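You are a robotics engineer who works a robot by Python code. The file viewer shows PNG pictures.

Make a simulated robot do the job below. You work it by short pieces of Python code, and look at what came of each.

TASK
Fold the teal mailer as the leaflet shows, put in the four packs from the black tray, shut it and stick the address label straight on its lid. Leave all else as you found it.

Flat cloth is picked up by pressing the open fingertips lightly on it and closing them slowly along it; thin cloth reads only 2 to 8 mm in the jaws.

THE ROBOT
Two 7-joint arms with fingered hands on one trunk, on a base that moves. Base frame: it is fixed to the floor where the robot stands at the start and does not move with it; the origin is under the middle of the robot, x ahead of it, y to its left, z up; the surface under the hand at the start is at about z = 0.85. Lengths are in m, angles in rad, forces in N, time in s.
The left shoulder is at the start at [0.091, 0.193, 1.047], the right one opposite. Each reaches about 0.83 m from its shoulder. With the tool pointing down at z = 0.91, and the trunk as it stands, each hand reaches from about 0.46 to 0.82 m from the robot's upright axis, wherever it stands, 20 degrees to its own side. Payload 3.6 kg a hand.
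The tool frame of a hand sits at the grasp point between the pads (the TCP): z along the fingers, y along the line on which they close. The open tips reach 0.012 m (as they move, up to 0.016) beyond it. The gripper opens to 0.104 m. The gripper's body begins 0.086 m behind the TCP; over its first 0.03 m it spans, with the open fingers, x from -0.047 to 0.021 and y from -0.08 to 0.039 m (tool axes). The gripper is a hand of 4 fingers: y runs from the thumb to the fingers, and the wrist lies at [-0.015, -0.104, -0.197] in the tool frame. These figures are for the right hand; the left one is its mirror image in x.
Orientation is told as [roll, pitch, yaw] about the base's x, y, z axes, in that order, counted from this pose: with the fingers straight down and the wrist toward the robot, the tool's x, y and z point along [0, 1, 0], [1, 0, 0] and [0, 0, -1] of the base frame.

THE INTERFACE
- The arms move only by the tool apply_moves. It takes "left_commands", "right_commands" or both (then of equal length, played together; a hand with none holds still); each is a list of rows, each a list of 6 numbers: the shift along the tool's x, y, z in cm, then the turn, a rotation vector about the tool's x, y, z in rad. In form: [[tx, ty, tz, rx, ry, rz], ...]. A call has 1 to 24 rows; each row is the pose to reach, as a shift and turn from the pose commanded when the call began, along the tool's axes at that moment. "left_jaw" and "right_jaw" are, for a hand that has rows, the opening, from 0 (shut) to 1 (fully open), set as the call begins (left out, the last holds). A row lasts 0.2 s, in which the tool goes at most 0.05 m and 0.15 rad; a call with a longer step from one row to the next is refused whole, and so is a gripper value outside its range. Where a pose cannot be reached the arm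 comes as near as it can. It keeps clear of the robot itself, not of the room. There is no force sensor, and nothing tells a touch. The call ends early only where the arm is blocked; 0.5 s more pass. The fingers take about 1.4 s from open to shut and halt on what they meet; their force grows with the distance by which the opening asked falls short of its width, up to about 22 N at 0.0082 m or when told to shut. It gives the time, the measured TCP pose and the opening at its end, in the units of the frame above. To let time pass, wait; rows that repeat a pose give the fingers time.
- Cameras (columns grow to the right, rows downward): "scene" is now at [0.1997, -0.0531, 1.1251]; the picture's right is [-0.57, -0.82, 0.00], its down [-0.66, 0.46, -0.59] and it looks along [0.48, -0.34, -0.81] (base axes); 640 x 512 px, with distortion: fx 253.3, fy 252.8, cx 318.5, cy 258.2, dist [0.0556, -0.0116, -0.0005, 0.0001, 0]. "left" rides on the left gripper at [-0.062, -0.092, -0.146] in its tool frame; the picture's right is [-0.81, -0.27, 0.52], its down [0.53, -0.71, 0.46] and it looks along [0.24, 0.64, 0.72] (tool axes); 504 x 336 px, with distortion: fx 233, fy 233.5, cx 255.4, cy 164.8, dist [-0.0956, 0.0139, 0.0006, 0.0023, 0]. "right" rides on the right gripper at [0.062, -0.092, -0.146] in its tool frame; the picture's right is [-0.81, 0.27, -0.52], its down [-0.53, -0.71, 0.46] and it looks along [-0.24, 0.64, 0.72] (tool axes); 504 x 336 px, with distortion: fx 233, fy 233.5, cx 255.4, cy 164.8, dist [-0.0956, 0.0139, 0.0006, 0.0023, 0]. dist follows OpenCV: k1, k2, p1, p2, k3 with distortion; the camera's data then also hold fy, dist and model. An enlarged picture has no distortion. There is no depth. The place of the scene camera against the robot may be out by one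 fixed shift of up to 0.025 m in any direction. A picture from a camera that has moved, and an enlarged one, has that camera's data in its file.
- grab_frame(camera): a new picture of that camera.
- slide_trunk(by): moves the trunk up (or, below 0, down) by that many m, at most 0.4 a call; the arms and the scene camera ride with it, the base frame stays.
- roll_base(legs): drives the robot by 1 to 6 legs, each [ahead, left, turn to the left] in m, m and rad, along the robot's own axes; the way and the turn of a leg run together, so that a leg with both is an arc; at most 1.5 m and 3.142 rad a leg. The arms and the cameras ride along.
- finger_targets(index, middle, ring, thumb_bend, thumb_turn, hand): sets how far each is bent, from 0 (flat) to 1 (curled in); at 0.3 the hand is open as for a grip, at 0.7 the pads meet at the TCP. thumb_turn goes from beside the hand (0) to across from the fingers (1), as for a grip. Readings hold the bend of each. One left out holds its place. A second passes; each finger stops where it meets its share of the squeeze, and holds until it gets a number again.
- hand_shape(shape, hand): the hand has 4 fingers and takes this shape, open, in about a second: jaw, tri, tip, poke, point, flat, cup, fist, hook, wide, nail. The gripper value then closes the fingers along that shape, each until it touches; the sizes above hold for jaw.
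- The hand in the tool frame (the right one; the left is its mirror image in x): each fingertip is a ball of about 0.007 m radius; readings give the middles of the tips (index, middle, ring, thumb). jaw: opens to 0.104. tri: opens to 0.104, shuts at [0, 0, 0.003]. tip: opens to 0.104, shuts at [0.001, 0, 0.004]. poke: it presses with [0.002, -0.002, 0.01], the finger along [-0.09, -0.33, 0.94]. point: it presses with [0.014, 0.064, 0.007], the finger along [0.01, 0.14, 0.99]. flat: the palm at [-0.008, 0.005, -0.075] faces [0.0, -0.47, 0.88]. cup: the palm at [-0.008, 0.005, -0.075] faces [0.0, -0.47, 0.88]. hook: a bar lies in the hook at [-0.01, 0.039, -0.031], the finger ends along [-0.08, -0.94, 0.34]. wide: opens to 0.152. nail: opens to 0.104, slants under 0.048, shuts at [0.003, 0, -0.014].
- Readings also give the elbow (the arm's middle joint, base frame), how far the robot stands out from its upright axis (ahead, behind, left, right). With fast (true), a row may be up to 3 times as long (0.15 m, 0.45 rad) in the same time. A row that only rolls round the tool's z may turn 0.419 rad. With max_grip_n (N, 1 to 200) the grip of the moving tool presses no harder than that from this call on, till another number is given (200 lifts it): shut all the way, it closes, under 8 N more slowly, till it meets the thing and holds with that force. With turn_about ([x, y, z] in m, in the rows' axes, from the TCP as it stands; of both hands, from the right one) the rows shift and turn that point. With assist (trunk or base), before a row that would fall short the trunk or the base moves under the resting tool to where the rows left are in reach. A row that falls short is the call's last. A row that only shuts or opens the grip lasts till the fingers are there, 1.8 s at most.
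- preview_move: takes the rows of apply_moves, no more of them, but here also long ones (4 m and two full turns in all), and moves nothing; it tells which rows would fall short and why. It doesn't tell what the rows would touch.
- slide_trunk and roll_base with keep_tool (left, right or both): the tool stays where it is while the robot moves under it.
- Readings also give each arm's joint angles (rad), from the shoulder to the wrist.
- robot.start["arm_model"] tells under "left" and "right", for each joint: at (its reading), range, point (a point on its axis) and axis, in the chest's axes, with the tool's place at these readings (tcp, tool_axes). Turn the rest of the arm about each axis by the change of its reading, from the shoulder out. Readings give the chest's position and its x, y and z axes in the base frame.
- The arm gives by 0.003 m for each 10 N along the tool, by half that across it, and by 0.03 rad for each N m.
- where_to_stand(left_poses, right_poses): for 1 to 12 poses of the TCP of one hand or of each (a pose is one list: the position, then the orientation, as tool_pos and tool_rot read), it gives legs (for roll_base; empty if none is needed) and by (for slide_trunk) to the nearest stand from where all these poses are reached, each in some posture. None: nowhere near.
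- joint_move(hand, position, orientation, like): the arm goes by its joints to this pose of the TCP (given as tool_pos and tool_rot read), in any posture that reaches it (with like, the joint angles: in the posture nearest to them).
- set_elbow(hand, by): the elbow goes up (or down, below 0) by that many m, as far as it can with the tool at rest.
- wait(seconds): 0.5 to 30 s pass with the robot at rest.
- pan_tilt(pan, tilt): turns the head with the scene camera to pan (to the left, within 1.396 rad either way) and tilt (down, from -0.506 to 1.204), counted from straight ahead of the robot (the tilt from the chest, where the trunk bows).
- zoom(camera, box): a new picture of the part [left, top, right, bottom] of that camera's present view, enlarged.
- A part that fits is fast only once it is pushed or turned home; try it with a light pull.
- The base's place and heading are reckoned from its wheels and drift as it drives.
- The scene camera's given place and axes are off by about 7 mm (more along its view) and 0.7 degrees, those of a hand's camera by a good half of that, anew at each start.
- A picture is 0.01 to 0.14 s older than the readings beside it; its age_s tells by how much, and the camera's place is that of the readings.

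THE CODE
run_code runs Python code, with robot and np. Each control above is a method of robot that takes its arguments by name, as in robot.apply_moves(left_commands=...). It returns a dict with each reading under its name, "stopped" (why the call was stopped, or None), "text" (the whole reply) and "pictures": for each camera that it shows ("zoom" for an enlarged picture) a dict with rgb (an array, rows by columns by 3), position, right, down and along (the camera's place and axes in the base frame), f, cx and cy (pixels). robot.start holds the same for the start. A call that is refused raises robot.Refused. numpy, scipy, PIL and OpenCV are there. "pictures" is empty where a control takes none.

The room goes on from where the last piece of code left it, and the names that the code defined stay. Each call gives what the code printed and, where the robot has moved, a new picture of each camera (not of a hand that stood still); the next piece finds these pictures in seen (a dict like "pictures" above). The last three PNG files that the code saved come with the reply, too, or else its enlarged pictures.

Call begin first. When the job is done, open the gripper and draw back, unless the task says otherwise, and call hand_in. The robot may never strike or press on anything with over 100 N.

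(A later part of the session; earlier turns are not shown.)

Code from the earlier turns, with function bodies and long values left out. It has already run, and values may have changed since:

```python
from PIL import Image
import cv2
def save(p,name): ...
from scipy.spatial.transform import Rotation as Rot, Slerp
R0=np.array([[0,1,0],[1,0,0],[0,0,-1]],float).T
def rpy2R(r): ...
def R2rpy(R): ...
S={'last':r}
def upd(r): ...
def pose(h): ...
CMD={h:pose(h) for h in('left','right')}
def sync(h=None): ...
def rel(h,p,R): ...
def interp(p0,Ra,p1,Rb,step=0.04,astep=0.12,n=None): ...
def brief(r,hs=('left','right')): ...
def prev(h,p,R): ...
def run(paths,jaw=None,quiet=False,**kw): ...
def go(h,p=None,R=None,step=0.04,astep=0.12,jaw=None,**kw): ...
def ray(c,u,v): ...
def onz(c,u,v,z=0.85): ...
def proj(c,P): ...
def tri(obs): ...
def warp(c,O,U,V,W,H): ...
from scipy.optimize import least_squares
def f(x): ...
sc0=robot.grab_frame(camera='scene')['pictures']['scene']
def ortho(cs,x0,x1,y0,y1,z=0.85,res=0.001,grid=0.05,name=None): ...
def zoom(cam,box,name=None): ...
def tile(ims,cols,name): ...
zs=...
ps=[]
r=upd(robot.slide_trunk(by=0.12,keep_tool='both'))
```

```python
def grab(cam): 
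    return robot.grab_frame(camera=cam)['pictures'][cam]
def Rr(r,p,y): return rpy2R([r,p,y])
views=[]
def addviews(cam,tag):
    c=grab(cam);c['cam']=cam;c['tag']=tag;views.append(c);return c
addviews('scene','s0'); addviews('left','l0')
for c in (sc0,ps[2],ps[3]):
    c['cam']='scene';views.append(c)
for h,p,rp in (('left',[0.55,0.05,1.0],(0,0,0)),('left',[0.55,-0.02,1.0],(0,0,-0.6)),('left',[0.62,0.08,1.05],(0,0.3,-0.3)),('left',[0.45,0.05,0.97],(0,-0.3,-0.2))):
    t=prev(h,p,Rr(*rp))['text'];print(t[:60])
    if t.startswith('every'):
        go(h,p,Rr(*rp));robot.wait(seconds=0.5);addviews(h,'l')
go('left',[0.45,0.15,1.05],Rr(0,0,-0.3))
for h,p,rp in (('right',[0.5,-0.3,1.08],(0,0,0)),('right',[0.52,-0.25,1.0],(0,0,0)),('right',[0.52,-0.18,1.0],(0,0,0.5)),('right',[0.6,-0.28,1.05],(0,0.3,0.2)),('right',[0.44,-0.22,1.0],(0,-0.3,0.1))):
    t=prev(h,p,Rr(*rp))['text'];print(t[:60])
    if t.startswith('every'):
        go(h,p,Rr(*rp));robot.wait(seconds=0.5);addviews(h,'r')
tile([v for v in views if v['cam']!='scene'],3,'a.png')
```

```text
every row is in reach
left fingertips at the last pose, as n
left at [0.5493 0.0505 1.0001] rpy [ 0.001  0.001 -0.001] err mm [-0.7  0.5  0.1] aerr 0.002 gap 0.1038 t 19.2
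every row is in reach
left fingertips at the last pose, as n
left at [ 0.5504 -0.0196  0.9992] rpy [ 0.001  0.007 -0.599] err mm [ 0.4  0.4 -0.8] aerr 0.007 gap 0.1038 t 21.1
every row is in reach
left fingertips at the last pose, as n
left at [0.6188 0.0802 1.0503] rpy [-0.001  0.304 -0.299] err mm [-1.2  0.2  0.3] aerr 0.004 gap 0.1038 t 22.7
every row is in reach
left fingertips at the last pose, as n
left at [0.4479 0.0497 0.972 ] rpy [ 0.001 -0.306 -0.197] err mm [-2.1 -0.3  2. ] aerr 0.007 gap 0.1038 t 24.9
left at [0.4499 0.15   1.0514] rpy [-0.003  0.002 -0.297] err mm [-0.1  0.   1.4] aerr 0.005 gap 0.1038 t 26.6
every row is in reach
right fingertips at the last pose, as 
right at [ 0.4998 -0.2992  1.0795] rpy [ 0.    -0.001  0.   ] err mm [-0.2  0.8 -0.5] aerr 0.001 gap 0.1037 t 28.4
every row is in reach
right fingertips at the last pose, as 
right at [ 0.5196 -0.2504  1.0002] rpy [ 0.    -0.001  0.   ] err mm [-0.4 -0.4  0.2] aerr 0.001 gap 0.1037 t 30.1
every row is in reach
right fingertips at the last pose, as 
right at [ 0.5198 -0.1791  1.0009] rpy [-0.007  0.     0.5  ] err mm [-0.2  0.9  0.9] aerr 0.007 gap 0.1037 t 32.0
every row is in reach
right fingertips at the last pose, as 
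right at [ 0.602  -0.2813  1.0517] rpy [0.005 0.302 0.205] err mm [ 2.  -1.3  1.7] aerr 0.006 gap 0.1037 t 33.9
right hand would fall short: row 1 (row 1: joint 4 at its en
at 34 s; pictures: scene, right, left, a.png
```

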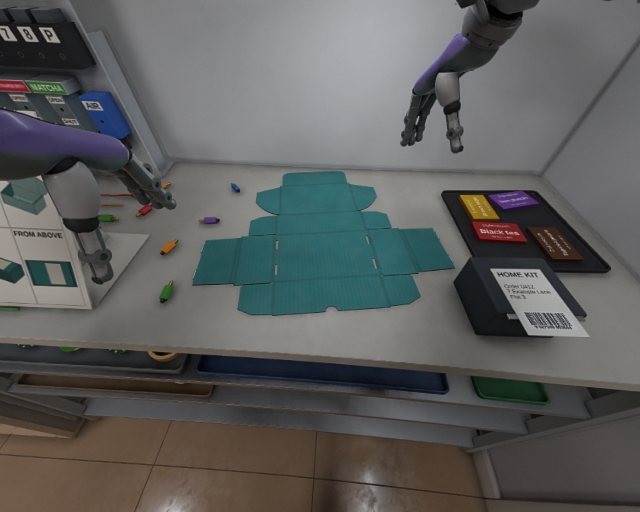

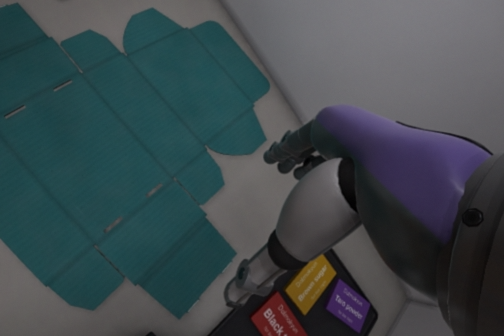

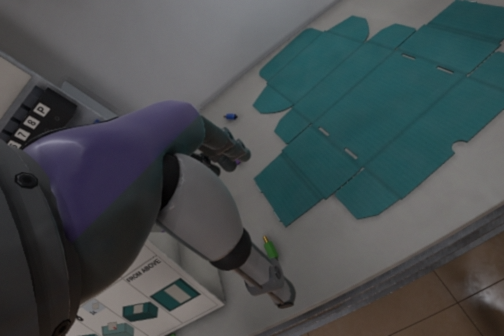

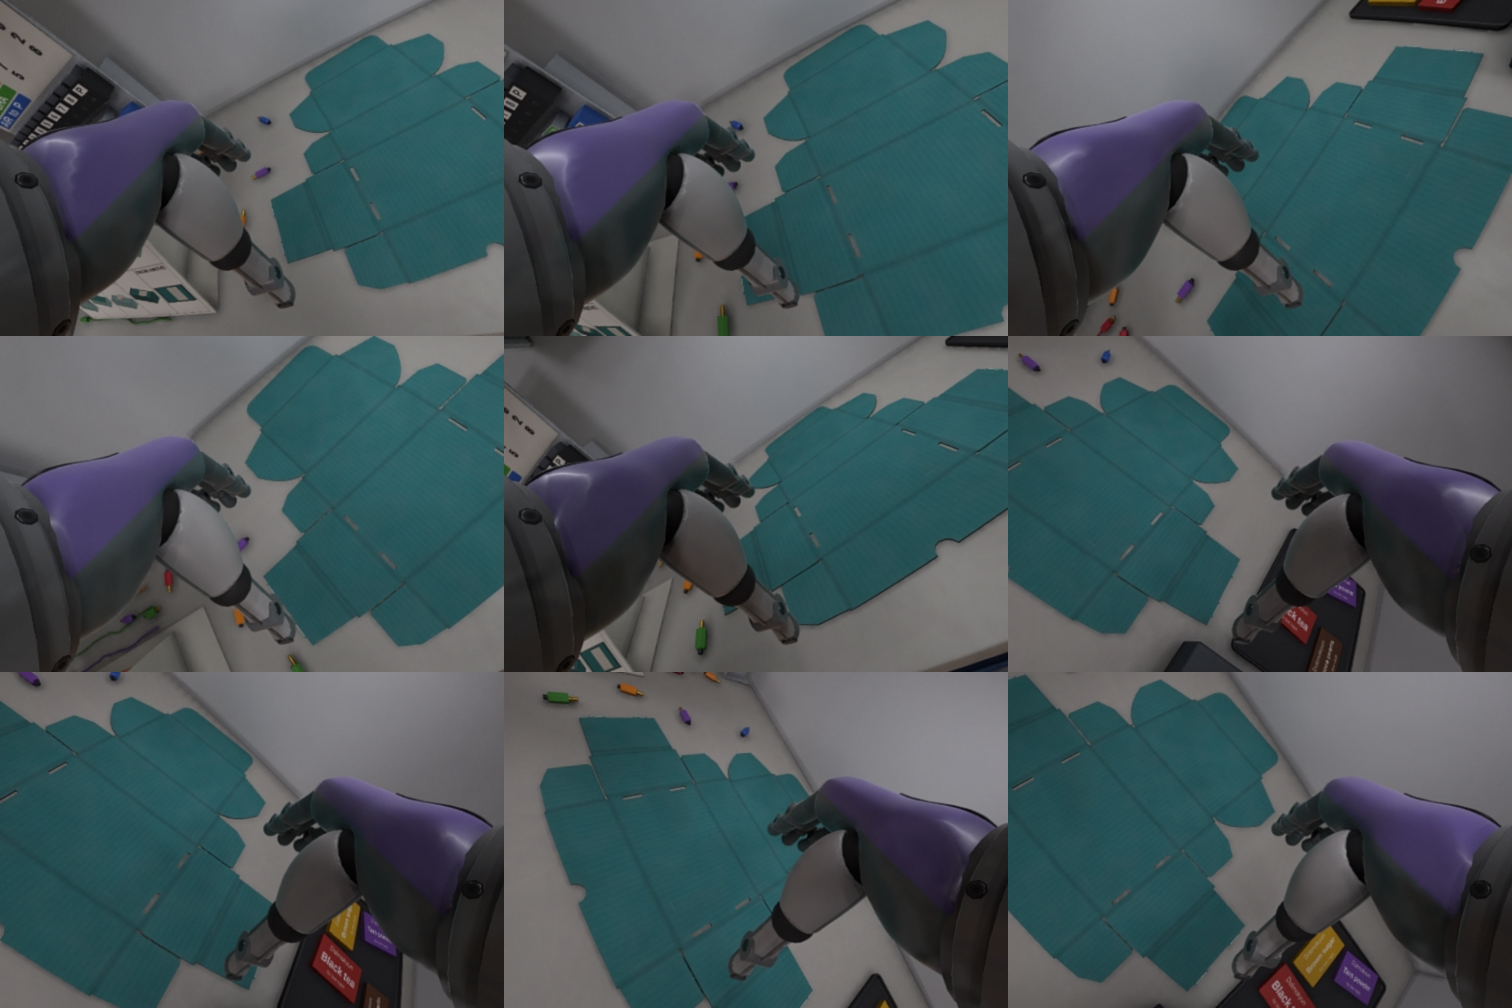

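```python
F=dict(iLb=(257,326),iLf=(240,476),iRb=(889,403),iRf=(873,551),sLb=(447,381),sLf=(437,467),sRb=(695,412),sRf=(686,497),
 eFL1=(344,564),eFL2=(374,584),eFR1=(753,613),eFR2=(721,625),notch=(546,600),eBL1=(379,267),eBL2=(410,254),eBL0=(373,328),eBR1=(786,317),eBR2=(758,297),eBR0=(779,378),
 dL1=(404,123),dL2=(398,180),dR1=(794,173),dR2=(789,225),tL=(503,32),tR=(716,52),jL=(468,252),jR=(708,284),kL=(487,102),kR=(719,131))
def teal(im):
    im=im.astype(np.float32);r_,g,b=im[...,0],im[...,1],im[...,2]
    return np.clip(((g+b)/2-r_),0,60)
def patch(c,P,half,res=0.0004):
    n=int(half/res)
    im,m=warp(c,np.array([P[0]+n*res,P[1]+n*res,P[2]]),np.array([0,-res,0]),np.array([-res,0,0]),2*n+1,2*n+1)
    return cv2.GaussianBlur(teal(im),(0,0),1.5),m
CB={k:np.zeros(6) for k in('scene','left','right')}; SH=np.zeros(3)
def corr(c,cb=None,sh=None):
    cb=CB[c['cam']] if cb is None else cb; sh=SH if sh is None else sh
    M=np.array([c['right'],c['down'],c['along']]).T
    U,_,Vt=np.linalg.svd(M);M=U@Vt
    M2=M@Rot.from_rotvec(cb[3:]).as_matrix()
    d=dict(c);d['position']=np.array(c['position'])+M@cb[:3]+(sh if c['cam']=='scene' else 0)
    d['right'],d['down'],d['along']=M2.T
    return d
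PT={k:np.array([0.9-v*0.0008,0.35-u*0.0008,0.85]) for k,(u,v) in F.items()}
refobs={k:proj(sc0,P)[0] for k,P in PT.items()}
def match(search):
    obs=[]
    ref=corr(sc0)
    for k,P in PT.items():
        Pr=onz(ref,*refobs[k],P[2])
        T,m=patch(ref,Pr,0.017)
        for i,c in enumerate(views):
            cc=corr(c)
            I,m=patch(cc,P,0.017+search)
            if m.mean()<0.97: continue
            res=cv2.matchTemplate(I,T,cv2.TM_CCOEFF_NORMED)
            _,mx,_,(a,b)=cv2.minMaxLoc(res)
            if mx<0.9 or min(a,b)==0 or max(a,b)==res.shape[0]-1: continue
            da=0.5*(res[b,a-1]-res[b,a+1])/(res[b,a-1]-2*mx+res[b,a+1]);db=0.5*(res[b-1,a]-res[b+1,a])/(res[b-1,a]-2*mx+res[b+1,a])
            n=(res.shape[0]-1)/2
            Q=P+np.array([-(b+db-n),-(a+da-n),0])*0.0004
            obs.append((k,i,proj(cc,Q)[0]))
    return obs
def ba(obs):
    global SH
    ks=list(PT);cams=['scene','left','right']
    def f(x):
        cb=x[:18].reshape(3,6);sh=x[18:21];P=x[21:].reshape(-1,3)
        cs=[corr(c,cb[cams.index(c['cam'])],sh) for c in views]
        pr=[proj(c,P) for c in cs]
        e=[(pr[i][ks.index(k)]-uv)/0.5 for k,i,uv in obs]
        return np.r_[np.ravel(e),(cb/np.array([[.005]*3+[.01]*3,[.003]*3+[.006]*3,[.003]*3+[.006]*3])).ravel(),sh/0.015,((P-P0)/0.1).ravel()]
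    P0=np.array([PT[k] for k in ks])
    s=least_squares(f,np.r_[np.ravel([CB[c] for c in cams]),SH,P0.ravel()],loss='soft_l1',x_scale=0.001)
    for i,c in enumerate(cams):CB[c]=s.x[6*i:6*i+6]
    SH=s.x[18:21]
    for i,k in enumerate(ks):PT[k]=s.x[21+3*i:24+3*i]
    print(len(obs),'median px',np.median(np.abs(s.fun[:2*len(obs)]))*0.5,CB,SH)
ob=match(0.03);ba(ob)
ob=match(0.006);ba(ob)
for k in PT: print(k,PT[k],sum(o[0]==k for o in ob))
```

```text
266 median px 0.6802919651537565 {'scene': array([-0.0024,  0.0083, -0.0039,  0.0059, -0.0006, -0.0066]), 'left': array([ 0.0052, -0.0063,  0.0028, -0.0186, -0.0019,  0.0097]), 'right': array([-0.0073,  0.0031,  0.0068,  0.0037,  0.0024,  0.014 ])} [ 0.0146  0.0036 -0.0018]
181 median px 0.17297233339382956 {'scene': array([-0.002 ,  0.0043, -0.0044,  0.0033, -0.0038, -0.0095]), 'left': array([ 0.0036, -0.0013,  0.0088, -0.007 ,  0.0044,  0.0083]), 'right': array([-0.0086,  0.0006,  0.006 , -0.0016,  0.0036,  0.0135])} [0.0091 0.0059 0.0009]
iLb [0.6444 0.1445 0.8637] 0
iLf [0.5045 0.1749 0.8453] 0
iRb [ 0.5862 -0.3481  0.862 ] 1
iRf [ 0.4687 -0.3416  0.8501] 4
sLb [0.6017 0.0032 0.8494] 13
sLf [0.5317 0.0106 0.8501] 10
sRb [ 0.5791 -0.1966  0.85  ] 12
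sRf [ 0.5099 -0.1896  0.8502] 10
eFL1 [0.4226 0.0803 0.8993] 0
eFL2 [0.4043 0.0448 0.8653] 0
eFR1 [ 0.4179 -0.2572  0.8453] 0
eFR2 [ 0.3859 -0.235   0.8512] 0
notch [ 0.4249 -0.0777  0.8512] 4
eBL1 [0.6935 0.0589 0.8487] 12
eBL2 [0.7044 0.0337 0.8488] 11
eBL0 [0.6437 0.0635 0.8492] 11
eBR1 [ 0.6564 -0.2696  0.85  ] 11
eBR2 [ 0.6719 -0.2473  0.85  ] 12
eBR0 [ 0.6073 -0.2641  0.8502] 10
dL1 [0.8111 0.04   0.8478] 7
dL2 [0.7328 0.0538 0.8542] 0
dR1 [ 0.7509 -0.2934  0.8518] 0
dR2 [ 0.7228 -0.289   0.8567] 0
tL [ 0.887  -0.0394  0.8481] 11
tR [ 0.8563 -0.2361  0.8465] 0
jL [ 0.7067 -0.0124  0.8488] 12
jR [ 0.6831 -0.2064  0.8495] 12
kL [ 0.8304 -0.0271  0.848 ] 9
kR [ 0.8095 -0.2152  0.8479] 9
at 34 s; pictures: none, as the robot has not moved
```

```python
for it in range(2):
    for k in PT:
        if sum(o[0]==k for o in ob)<6: PT[k]=onz(corr(sc0),*refobs[k],0.8495)
    ob=match(0.005);ba(ob)
for k in PT: print(k,PT[k],sum(o[0]==k for o in ob))
```

```text
285 median px 0.16287884349040382 {'scene': array([-0.0023,  0.0056, -0.0038,  0.0051, -0.0053, -0.0103]), 'left': array([ 0.002 ,  0.0008,  0.0085, -0.0031,  0.0039,  0.0047]), 'right': array([-0.0077, -0.0005,  0.0052,  0.0005,  0.0026,  0.0117])} [0.0092 0.0061 0.0027]
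286 median px 0.15965614255608784 {'scene': array([-0.0022,  0.0056, -0.0039,  0.0051, -0.0051, -0.0099]), 'left': array([ 0.0019,  0.0008,  0.0086, -0.0031,  0.004 ,  0.0047]), 'right': array([-0.0079, -0.0005,  0.0052,  0.0004,  0.0028,  0.0119])} [0.0092 0.0064 0.0026]
iLb [0.6437 0.158  0.8501] 6
iLf [0.522  0.1698 0.8507] 7
iRb [ 0.5893 -0.3519  0.8512] 8
iRf [ 0.469  -0.3401  0.8512] 6
sLb [0.6024 0.0046 0.8502] 13
sLf [0.5324 0.012  0.8507] 10
sRb [ 0.5803 -0.1957  0.8506] 12
sRf [ 0.5108 -0.1887  0.8507] 10
eFL1 [0.4528 0.0855 0.8508] 8
eFL2 [0.437  0.0613 0.8511] 8
eFR1 [ 0.4176 -0.2432  0.8512] 6
eFR2 [ 0.4076 -0.2173  0.8513] 6
notch [ 0.4262 -0.0767  0.8509] 7
eBL1 [0.6938 0.0605 0.8499] 12
eBL2 [0.705  0.0352 0.8498] 12
eBL0 [0.6442 0.065  0.8501] 12
eBR1 [ 0.6579 -0.2686  0.851 ] 11
eBR2 [ 0.6731 -0.2461  0.851 ] 12
eBR0 [ 0.6086 -0.2633  0.8509] 10
dL1 [0.8114 0.0416 0.8496] 10
dL2 [0.7653 0.0461 0.8494] 12
dR1 [ 0.7752 -0.2742  0.8507] 10
dR2 [ 0.7337 -0.2711  0.8503] 10
tL [ 0.8878 -0.0376  0.8497] 11
tR [ 0.8726 -0.2112  0.8504] 11
jL [ 0.7077 -0.0109  0.8498] 12
jR [ 0.6844 -0.2054  0.8503] 12
kL [ 0.8315 -0.0255  0.8492] 11
kR [ 0.8105 -0.2139  0.8496] 11
at 34 s; pictures: none, as the robot has not moved
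```

```python
def G(cam):
    c=grab(cam);c['cam']=cam;return corr(c)
def Z(cam,box,name=None):
    c=zoom(cam,box,name);c['cam']=cam;return corr(c)
def Rz(a): return Rot.from_rotvec([0,0,a]).as_matrix()
def Rx(a): return Rot.from_rotvec([a,0,0]).as_matrix()
def Ry(a): return Rot.from_rotvec([0,a,0]).as_matrix()
MO=np.mean([PT[k] for k in('sLb','sLf','sRb','sRf')],0);d=PT['iLb']+PT['iLf']-PT['iRb']-PT['iRf'];MY=np.arctan2(-d[0],d[1]);print(MO,MY)
def orthoM(cs,x0,x1,y0,y1,z=0,res=0.0004,grid=0.02,name=None,O=None,yaw=None):
    O=MO if O is None else O; R=Rz(MY if yaw is None else yaw)
    W=int((y1-y0)/res);H=int((x1-x0)/res)
    out=np.zeros((H,W,3),np.uint8)
    for c in (cs if isinstance(cs,list) else [cs]):
        im,m=warp(c,O+R@np.array([x1,y1,z]),R@np.array([0,-res,0]),R@np.array([-res,0,0]),W,H);out[m]=im[m]
    out=np.clip(out*1.5,0,255).astype(np.uint8)
    if grid:
        for x in np.arange(np.ceil(x0/grid)*grid,x1,grid):
            v=int(round((x1-x)/res));cv2.line(out,(0,v),(12,v),(255,255,0),1);cv2.putText(out,'%d'%round(x*1000),(14,v+4),0,0.4,(255,255,0),1)
            for y in np.arange(np.ceil(y0/grid)*grid,y1,grid):
                u=int(round((y1-y)/res));cv2.drawMarker(out,(u,v),(255,0,0),0,5,1)
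        for y in np.arange(np.ceil(y0/grid)*grid,y1,grid):
            u=int(round((y1-y)/res));cv2.line(out,(u,0),(u,12),(255,255,0),1);cv2.putText(out,'%d'%round(y*1000),(u-16,24),0,0.4,(255,255,0),1)
    if name: Image.fromarray(out).save(name)
    return out
zs=[Z('scene',[x,y,x+107,y+85]) for x in (185,270,355) for y in (165,240)]
orthoM(zs,-0.15,0.35,-0.28,0.28,name='a.png');
```

```text
[ 0.5565 -0.092   0.8505] -0.10483947419368826
at 34 s; pictures: a.png
```

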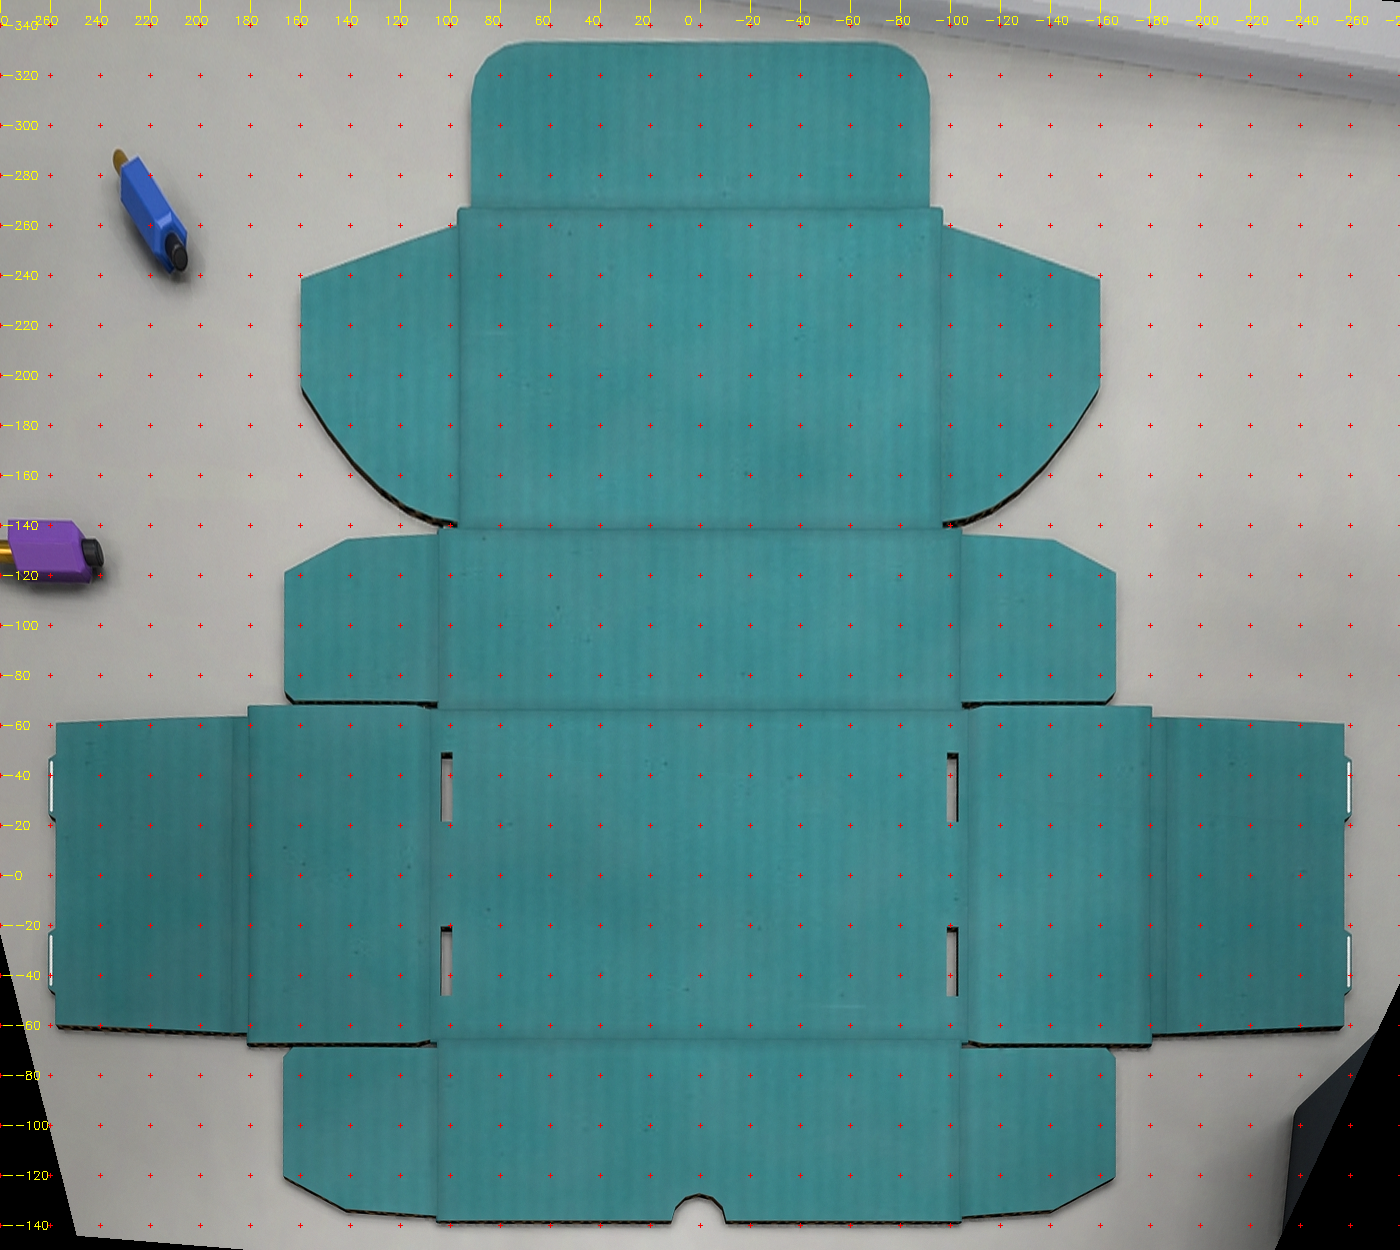

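```python
R=Rr(0,0,0)
Rv=Rz(1.35)@R0
print(prev('right',[0.5,-0.1,1.1],Rv)['text'])
go('right',[0.5,-0.1,1.1],Rv)
upd(robot.pan_tilt(pan=-0.3,tilt=0.45))
ims=[]
def zat(cam,P,half=60,name=None):
    c=G(cam);u,v=proj(c,P)[0]
    Hh,Ww=c['rgb'].shape[:2];hh=half*Hh/Ww
    u=np.clip(u,half,Ww-half);v=np.clip(v,hh,Hh-hh)
    return Z(cam,[u-half,v-hh,u+half,v+hh],name)
def tips(h):
    p,R=pose(h);return p+np.array(S['last'][h+'_fingertips'])@R.T
def mark(c,Ps,col=(255,0,0)):
    im=c['rgb'].copy()
    for u,v in proj(c,Ps):
        if np.isfinite(u):cv2.drawMarker(im,(int(round(u)),int(round(v))),col,0,9,1)
    return im
def jaw(h,v,n=1,**kw):
    return run({h:[CMD[h]]*n},jaw=v,quiet=True,**kw)
r=upd(robot.hand_shape(shape='nail',hand='right'))
for j in (1,0.45,0.2,0):
    r=jaw('right',j);print(j,r['right_finger_gap'],r['right_bend'],r['right_fingertips'])
    ims.append(mark(zat('scene',[0.5,-0.11,1.14],75),tips('right')))
for sh in ('poke','point'):
    r=upd(robot.hand_shape(shape=sh,hand='right'));print(sh,r['right_bend'],r['right_fingertips'])
    ims.append(mark(zat('scene',[0.5,-0.11,1.14],75),tips('right')))
tile(ims,2,'a.png')
```

```text
every row is in reach
right fingertips at the last pose, as now bent (base frame): [[0.506, -0.042, 1.098], [0.523, -0.045, 1.097], [0.54, -0.049, 1.101], [0.487, -0.158, 1.099]]
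right at [ 0.4984 -0.0993  1.1001] rpy [-0.001  0.006  1.352] err mm [-1.6  0.7  0.1] aerr 0.006 gap 0.1037 t 36.9
1 0.1029 [0.31, 0.93, 0.95, 0.3, 0.97] [[0.0, 0.0579, 0.0032], [-0.0094, -0.0034, -0.0474], [-0.0247, -0.0075, -0.0548], [-0.0001, -0.0603, 0.0011]]
0.45 0.0465 [0.62, 0.93, 0.95, 0.39, 1.0] [[0.0009, 0.0292, -0.0138], [-0.0093, -0.0028, -0.0479], [-0.0245, -0.007, -0.0563], [-0.0001, -0.0292, -0.0139]]
0.2 0.0208 [0.72, 0.93, 0.95, 0.5, 1.0] [[0.0031, 0.0185, -0.0128], [-0.0086, -0.0044, -0.0471], [-0.0246, -0.0066, -0.0546], [0.0022, -0.0189, -0.0145]]
0 0.0005 [0.76, 0.93, 0.95, 0.5, 1.0] [[0.0038, 0.0052, -0.0127], [-0.0086, -0.0044, -0.0471], [-0.0246, -0.0066, -0.0546], [0.0022, -0.008, -0.014]]
poke [0.68, 0.92, 0.93, 1.0, 0.9] [[0.0024, 0.0043, 0.004], [-0.0089, -0.0028, -0.0445], [-0.0244, -0.0067, -0.0525], [0.0125, 0.0011, -0.0367]]
point [0.28, 0.96, 0.96, 1.0, 0.62] [[0.014, 0.0641, -0.0003], [-0.0101, -0.008, -0.0515], [-0.0253, -0.0111, -0.057], [0.0177, 0.0332, -0.027]]
at 47 s; pictures: scene, right, a.png
```

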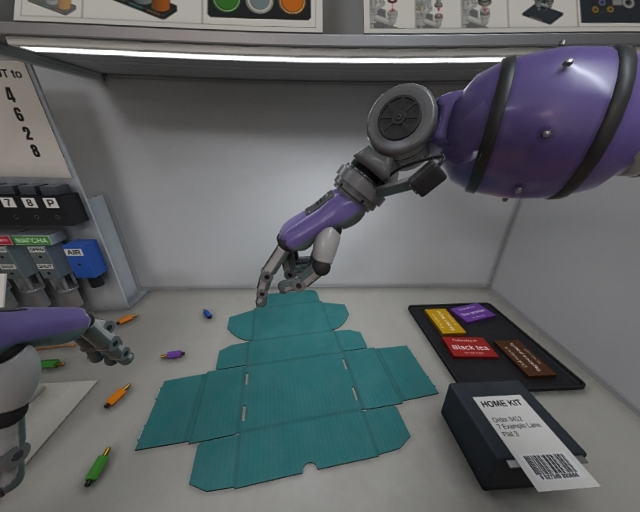

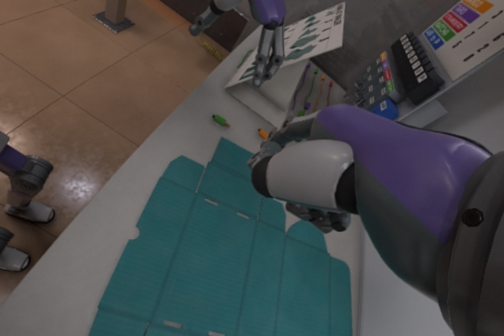

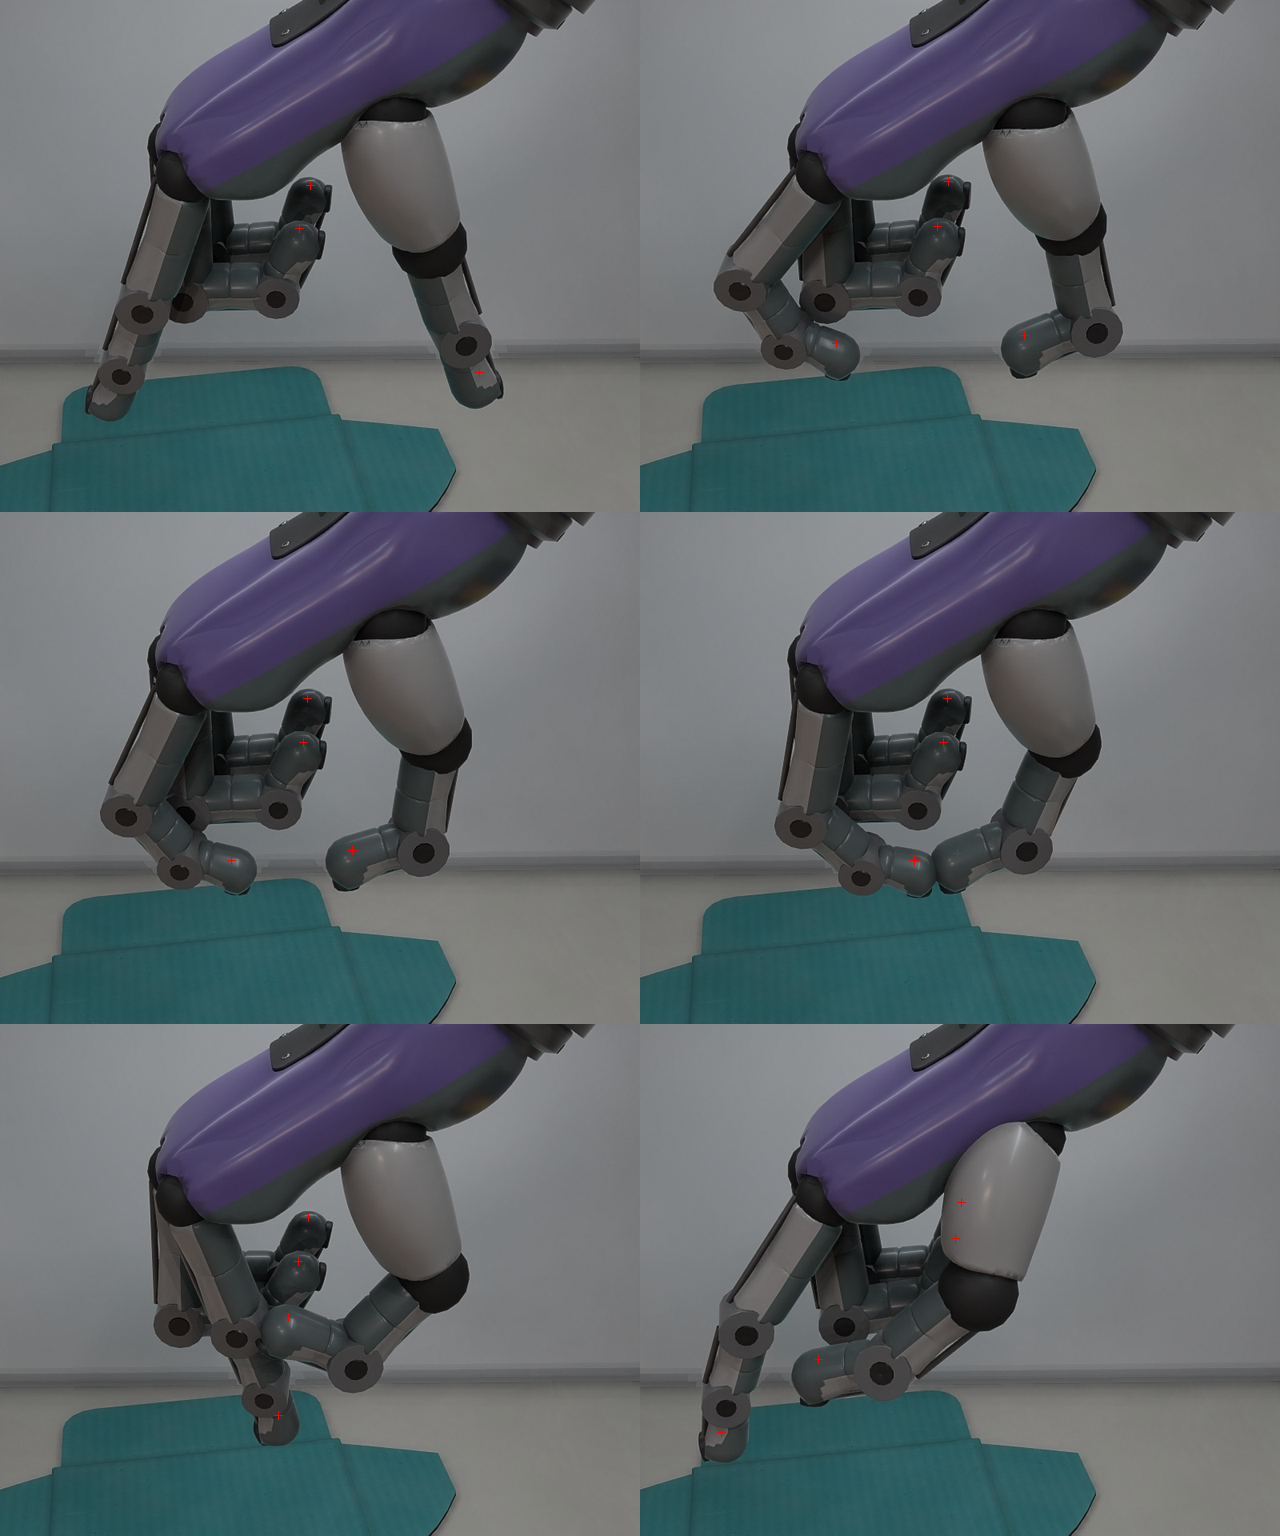

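```python
r=upd(robot.hand_shape(shape='nail',hand='right'))
r=jaw('right',0.3)
T=tips('right');print(T)
a=zat('scene',(T[0]+T[3])/2,30);b=zat('right',(T[0]+T[3])/2,42)
tile([mark(a,T),mark(b,T)],2,'a.png')
```

```text
[[ 0.5019 -0.0776  1.1142]
 [ 0.5068 -0.1048  1.1469]
 [ 0.5214 -0.1122  1.1549]
 [ 0.4917 -0.1221  1.1151]]
at 50 s; pictures: scene, right, a.png
```

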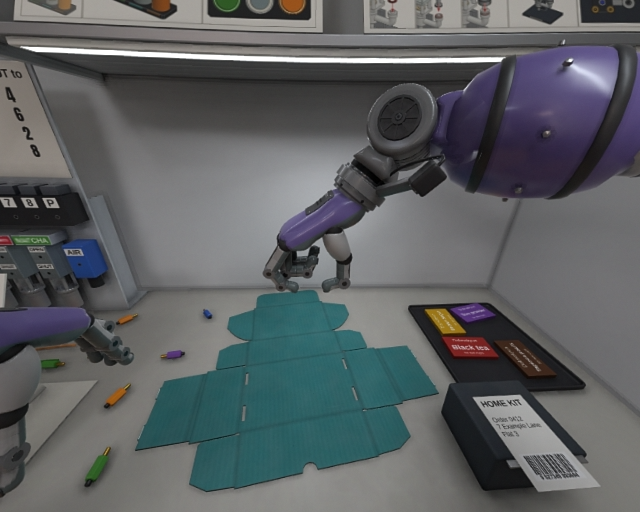

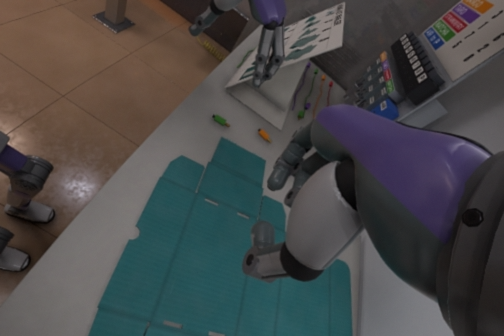

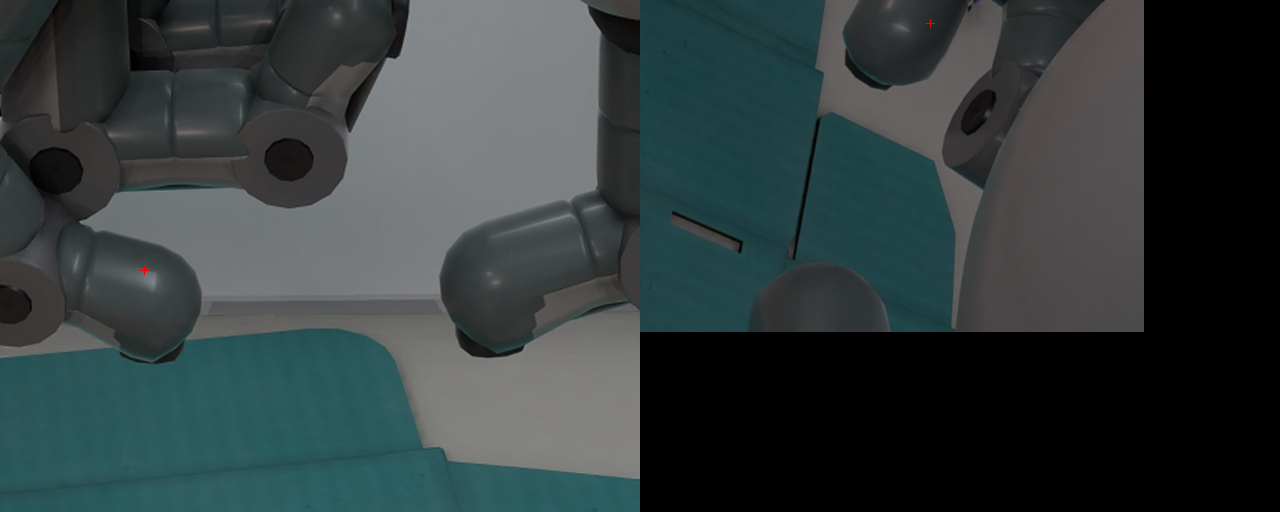

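```python
upd(robot.pan_tilt(pan=-0.22,tilt=0.85))
def M2W(P): return MO+np.array(P,float)/1000@Rz(MY).T
def W2M(P): return (np.array(P)-MO)@Rz(MY)*1000
def RM(yaw=0,pitch=0,roll=0):
    # yaw about vertical (mailer frame); pitch>0: fingers swing toward the wrist side (wrist goes up/over); roll about heading
    return Rz(MY+yaw)@Ry(pitch)@Rx(roll)@R0
def tipoff(h,i=0): return np.array(S['last'][h+'_fingertips'][i])
def tp(P,R,off): return (M2W(P)-R@off,R)
go('right',[0.48,-0.25,1.05],RM(0.3))
r=upd(robot.hand_shape(shape='point',hand='left'));OL=tipoff('left');print(OL)
RL=RM(-1.2,0.15)
for P in([0,40,80],[0,40,7]):
    print(prev('left',*tp(P,RL,OL))['text'])
go('left',*tp([0,40,100],RL,OL))
go('left',*tp([0,40,20],RL,OL),step=0.02)
def probe(h,P,R,off,zs,i=0):
    for z_ in zs:
        r=go(h,*tp([P[0],P[1],z_],R,off),quiet=True)
        p,Rm=pose(h)
        print(z_,'tip',W2M(tips(h)[i]).round(1),'rigid',W2M(p+Rm@off).round(1),'off',((tipoff(h,i)-off)*1000).round(1),r[h+'_bend'])
probe('left',[0,40],RL,OL,[16,14,12,10,8,6,4])
print(r['text'])
```

```text
right at [ 0.4789 -0.2511  1.0532] rpy [ 0.005 -0.002  0.192] err mm [-1.1 -1.1  3.2] aerr 0.006 gap 0.0314 t 54.0
[-0.0131  0.061   0.002 ]
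every row is in reach
left fingertips at the last pose, as now bent (base frame): [[0.56, -0.051, 0.93], [0.566, 0.012, 0.994], [0.581, 0.017, 1.002], [0.549, -0.031, 0.963]]
every row is in reach
left fingertips at the last pose, as now bent (base frame): [[0.56, -0.051, 0.857], [0.566, 0.012, 0.921], [0.581, 0.017, 0.929], [0.549, -0.031, 0.89]]
left at [0.5554 0.009  0.9599] rpy [-0.005  0.157 -1.305] err mm [-2.1 -0.2 -1.7] aerr 0.009 gap 0.0 t 57.9
left at [0.5554 0.0084 0.8806] rpy [-0.003  0.157 -1.303] err mm [-2.1 -0.8 -1. ] aerr 0.008 gap 0.0 t 59.1
16 tip [-1.3 40.8 13.6] rigid [-1.1 39.4 14.9] off [ 0.3 -1.2  1.5] [0.29, 1.0, 1.0, 0.99, 0.87]
14 tip [-2.1 40.9 11.8] rigid [-1.9 39.5 13.1] off [ 0.3 -1.2  1.5] [0.29, 1.0, 1.0, 0.99, 0.87]
12 tip [-1.6 41.3 11. ] rigid [-1.3 39.9 12.3] off [ 0.3 -1.2  1.5] [0.29, 1.0, 1.0, 0.99, 0.87]
10 tip [-0.5 40.8  9.6] rigid [-0.3 39.4 10.9] off [ 0.3 -1.2  1.5] [0.29, 1.0, 1.0, 0.99, 0.87]
8 tip [-1.  40.2  7.2] rigid [-0.7 38.7  8.5] off [ 0.3 -1.2  1.5] [0.29, 1.0, 1.0, 0.99, 0.87]
6 tip [ 1.  36.7 10.4] rigid [ 0.8 39.5  7.9] off [-0.9  2.2 -2.9] [0.29, 1.0, 1.0, 0.99, 0.87]
4 tip [ 0.8 36.7  9.8] rigid [ 1.  39.   7.8] off [-1.   1.8 -2.3] [0.29, 1.0, 1.0, 0.99, 0.87]
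time_s: 55.6
left_tool_pos: [0.4487, 0.1511, 1.0508]
left_tool_rot: [-0.001, 0.002, -0.293]
left_finger_gap: 0.0
left_shape: point
left_bend: [0.28, 0.96, 0.98, 1.0, 0.59]
left_fingertips: [[-0.0131, 0.061, 0.002], [0.0093, -0.0086, -0.0516], [0.025, -0.0097, -0.0594], [-0.0184, 0.0328, -0.028]]
left_joint angles: [2.258, 1.087, -1.422, 2.313, 1.319, -1.363, 0.97]
left_elbow: [0.2376, 0.4546, 1.1905]
right_tool_pos: [0.4792, -0.2508, 1.053]
right_tool_rot: [0.002, 0.002, 0.194]
right_finger_gap: 0.0314
right_shape: nail
right_bend: [0.7, 0.93, 0.95, 0.5, 1.0]
right_fingertips: [[0.0018, 0.0231, -0.0137], [-0.0091, -0.0034, -0.0467], [-0.025, -0.0075, -0.0547], [0.0018, -0.0235, -0.0148]]
right_joint angles: [-0.016, 1.963, 0.688, 2.162, 1.497, -0.977, 0.757]
right_elbow: [0.1577, -0.4737, 1.2649]
trunk travel left (down, up): [-0.39, 0.146]
robot x, y, heading: [0.0002, -0.0056, 0.001]
stands out: [0.542, 0.261, 0.519, 0.55]
chest position: [0.0535, 0.0009, 1.166]
chest axes: [[0.8748, 0.0, -0.4845], [0.0, 1.0, 0.0], [0.4845, 0.0, 0.8748]]
head pan, tilt: [-0.22, 0.848]
at 63 s; pictures: scene, right, left
```

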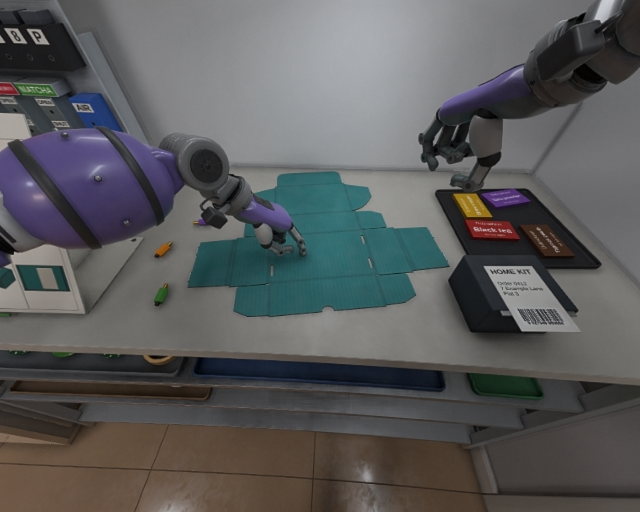

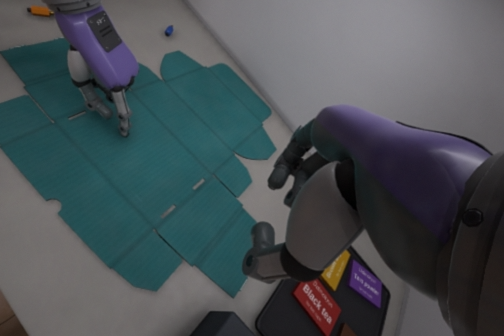

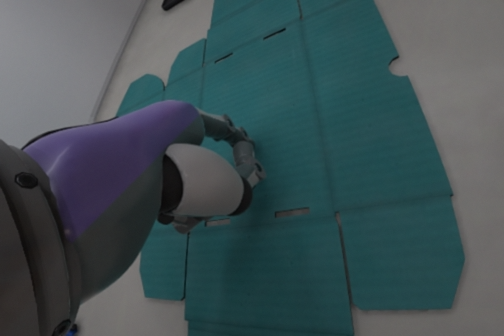

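```python
brief(S['last'])
r=jaw('right',0.42);print(r['right_fingertips'],r['right_bend'])
OT=np.array([0.0005,-0.028,-0.014])
for yaw in (0,0.3,0.6):
  for pitch in (0,0.15):
    t=prev('right',*tp([-150,-50,7],RM(yaw,pitch),OT))['text'];print(yaw,pitch,t.split('\n')[0])
```

```text
left pos [0.5581 0.0081 0.8694] rot [-0.001  0.15  -1.3  ] gap 0.0002 elbow [0.3642, 0.2961, 1.1052] q [1.902, 0.445, -1.545, 1.391, 1.616, -1.033, -0.408]
right pos [ 0.4798 -0.2503  1.0532] rot [0.002 0.002 0.194] gap 0.0313 elbow [0.1587, -0.4734, 1.2604] q [-0.026, 1.958, 0.703, 2.162, 1.496, -0.986, 0.756]
[[0.0011, 0.0288, -0.0144], [-0.0091, -0.0034, -0.0467], [-0.025, -0.0075, -0.0547], [0.0017, -0.0292, -0.0141]] [0.63, 0.93, 0.95, 0.41, 1.0]
0 0 every row is in reach
0 0.15 every row is in reach
0.3 0 every row is in reach
0.3 0.15 every row is in reach
0.6 0 every row is in reach
0.6 0.15 every row is in reach
at 64 s; pictures: scene, right
```

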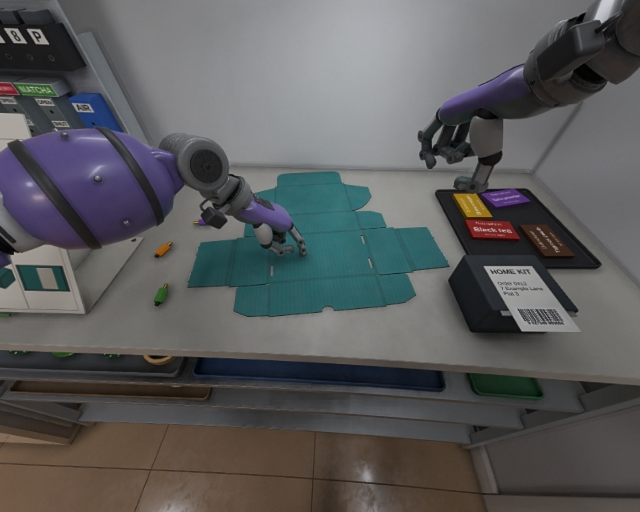

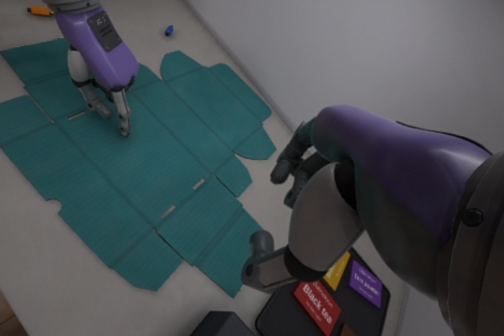

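```python
r=upd(robot.finger_targets(index=0.92,hand='right'));print(r['right_fingertips'],r['right_bend'])
OT=np.array([0.001,-0.029,-0.014])
RF=RM(0.2,0)
go('right',*tp([-152,-50,80],RF,OT))
go('right',*tp([-152,-50,16],RF,OT),step=0.02)
probe('right',[-152,-50],RF,OT,[12,10,8,6,5],i=3)
a=zat('scene',M2W([-140,-50,10]),40);b=zat('left',M2W([-140,-50,10]),42);c=zat('right',M2W([-140,-50,5]),42)
tile([a,b,c],2,'a.png')
```

```text
[[0.0061, 0.0029, -0.0261], [-0.0091, -0.0034, -0.0467], [-0.025, -0.0075, -0.0547], [0.0017, -0.0292, -0.0141]] [0.81, 0.93, 0.95, 0.41, 1.0]
right at [ 0.4273 -0.1246  0.9192] rpy [ 0.003 -0.002  0.092] err mm [-1.8 -0.6  2.7] aerr 0.005 gap 0.0168 t 66.9
right at [ 0.4272 -0.1239  0.8538] rpy [0.005 0.    0.094] err mm [-1.9  0.1  1.3] aerr 0.005 gap 0.0168 t 68.2
12 tip [-153.2  -50.    12.4] rigid [-152.9  -50.6   12.3] off [ 0.7 -0.2 -0.1] [0.92, 0.93, 0.95, 0.41, 1.0]
10 tip [-153.5  -49.4   11.8] rigid [-153.2  -50.    11.7] off [ 0.7 -0.2 -0.1] [0.92, 0.93, 0.95, 0.41, 1.0]
8 tip [-153.4  -50.     9.2] rigid [-153.1  -50.6    9.1] off [ 0.7 -0.2 -0.1] [0.92, 0.93, 0.95, 0.41, 1.0]
6 tip [-152.3  -49.6    6.4] rigid [-151.9  -50.2    6.3] off [ 0.7 -0.2 -0.1] [0.92, 0.93, 0.95, 0.41, 1.0]
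5 tip [-152.4  -49.5    6. ] rigid [-152.1  -50.1    5.9] off [ 0.7 -0.2 -0.1] [0.92, 0.93, 0.95, 0.41, 1.0]
at 71 s; pictures: scene, right, left, a.png
```

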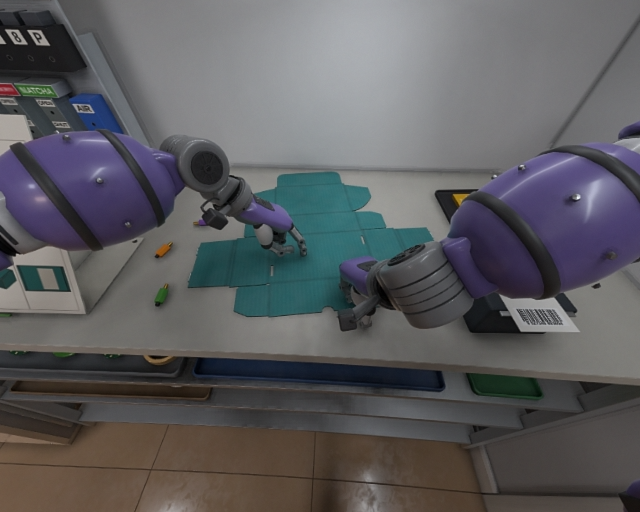

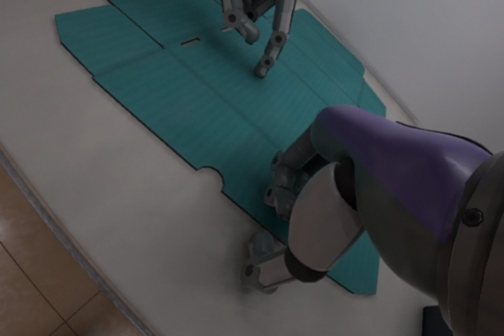

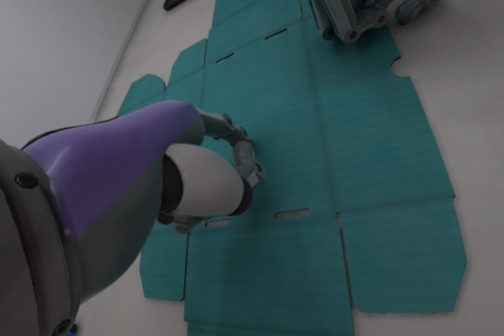

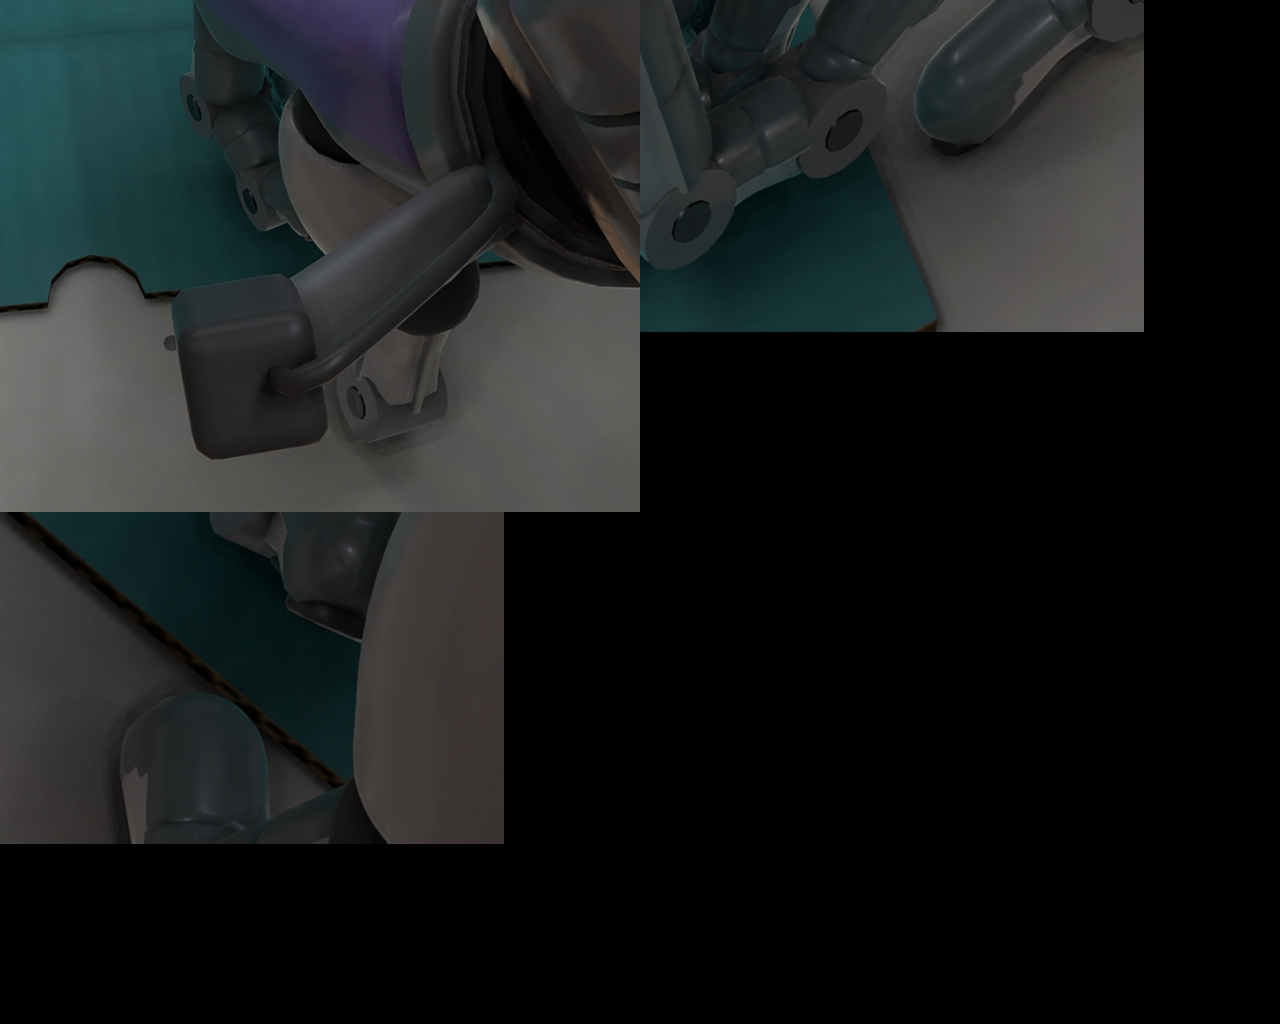

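```python
probe('right',[-152,-50],RF,OT,[4,3,2],i=3)
ims=[zat('left',M2W([-140,-50,5]),42)]
for x in (-148,-145,-142,-139,-136):
    probe('right',[x,-50],RF,OT,[2.5],i=3)
    ims.append(zat('left',M2W([-140,-50,5]),42))
def bright(i,g=1.7): return np.clip((i['rgb'] if isinstance(i,dict) else i)*g,0,255).astype(np.uint8)
tile([bright(i) for i in ims],3,'a.png')
```

```text
4 tip [-152.7  -49.3    5.9] rigid [-152.4  -50.     5.8] off [ 0.7 -0.2 -0.1] [0.92, 0.93, 0.95, 0.41, 1.0]
3 tip [-152.7  -49.3    5.9] rigid [-152.3  -50.     5.8] off [ 0.7 -0.2 -0.1] [0.92, 0.93, 0.95, 0.41, 1.0]
2 tip [-153.5  -49.1    6.7] rigid [-153.2  -49.8    6.6] off [ 0.7 -0.2 -0.1] [0.92, 0.93, 0.95, 0.41, 1.0]
2.5 tip [-150.3  -49.3    6.4] rigid [-150.   -49.9    6.3] off [ 0.7 -0.2 -0.1] [0.92, 0.93, 0.95, 0.41, 1.0]
2.5 tip [-147.   -48.4    7.1] rigid [-146.7  -49.1    7. ] off [ 0.7 -0.2 -0.1] [0.92, 0.93, 0.95, 0.41, 1.0]
2.5 tip [-145.6  -48.8    6.3] rigid [-145.2  -49.4    6.2] off [ 0.7 -0.2 -0.1] [0.92, 0.93, 0.95, 0.41, 1.0]
2.5 tip [-144.1  -48.3    8.1] rigid [-143.6  -48.6    7. ] off [ 0.4 -0.4 -1.1] [0.92, 0.93, 0.95, 0.4, 1.0]
2.5 tip [-139.9  -50.     6.2] rigid [-139.4  -50.3    5.1] off [ 0.4 -0.4 -1.1] [0.92, 0.93, 0.95, 0.4, 1.0]
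at 75 s; pictures: scene, right, a.png
```

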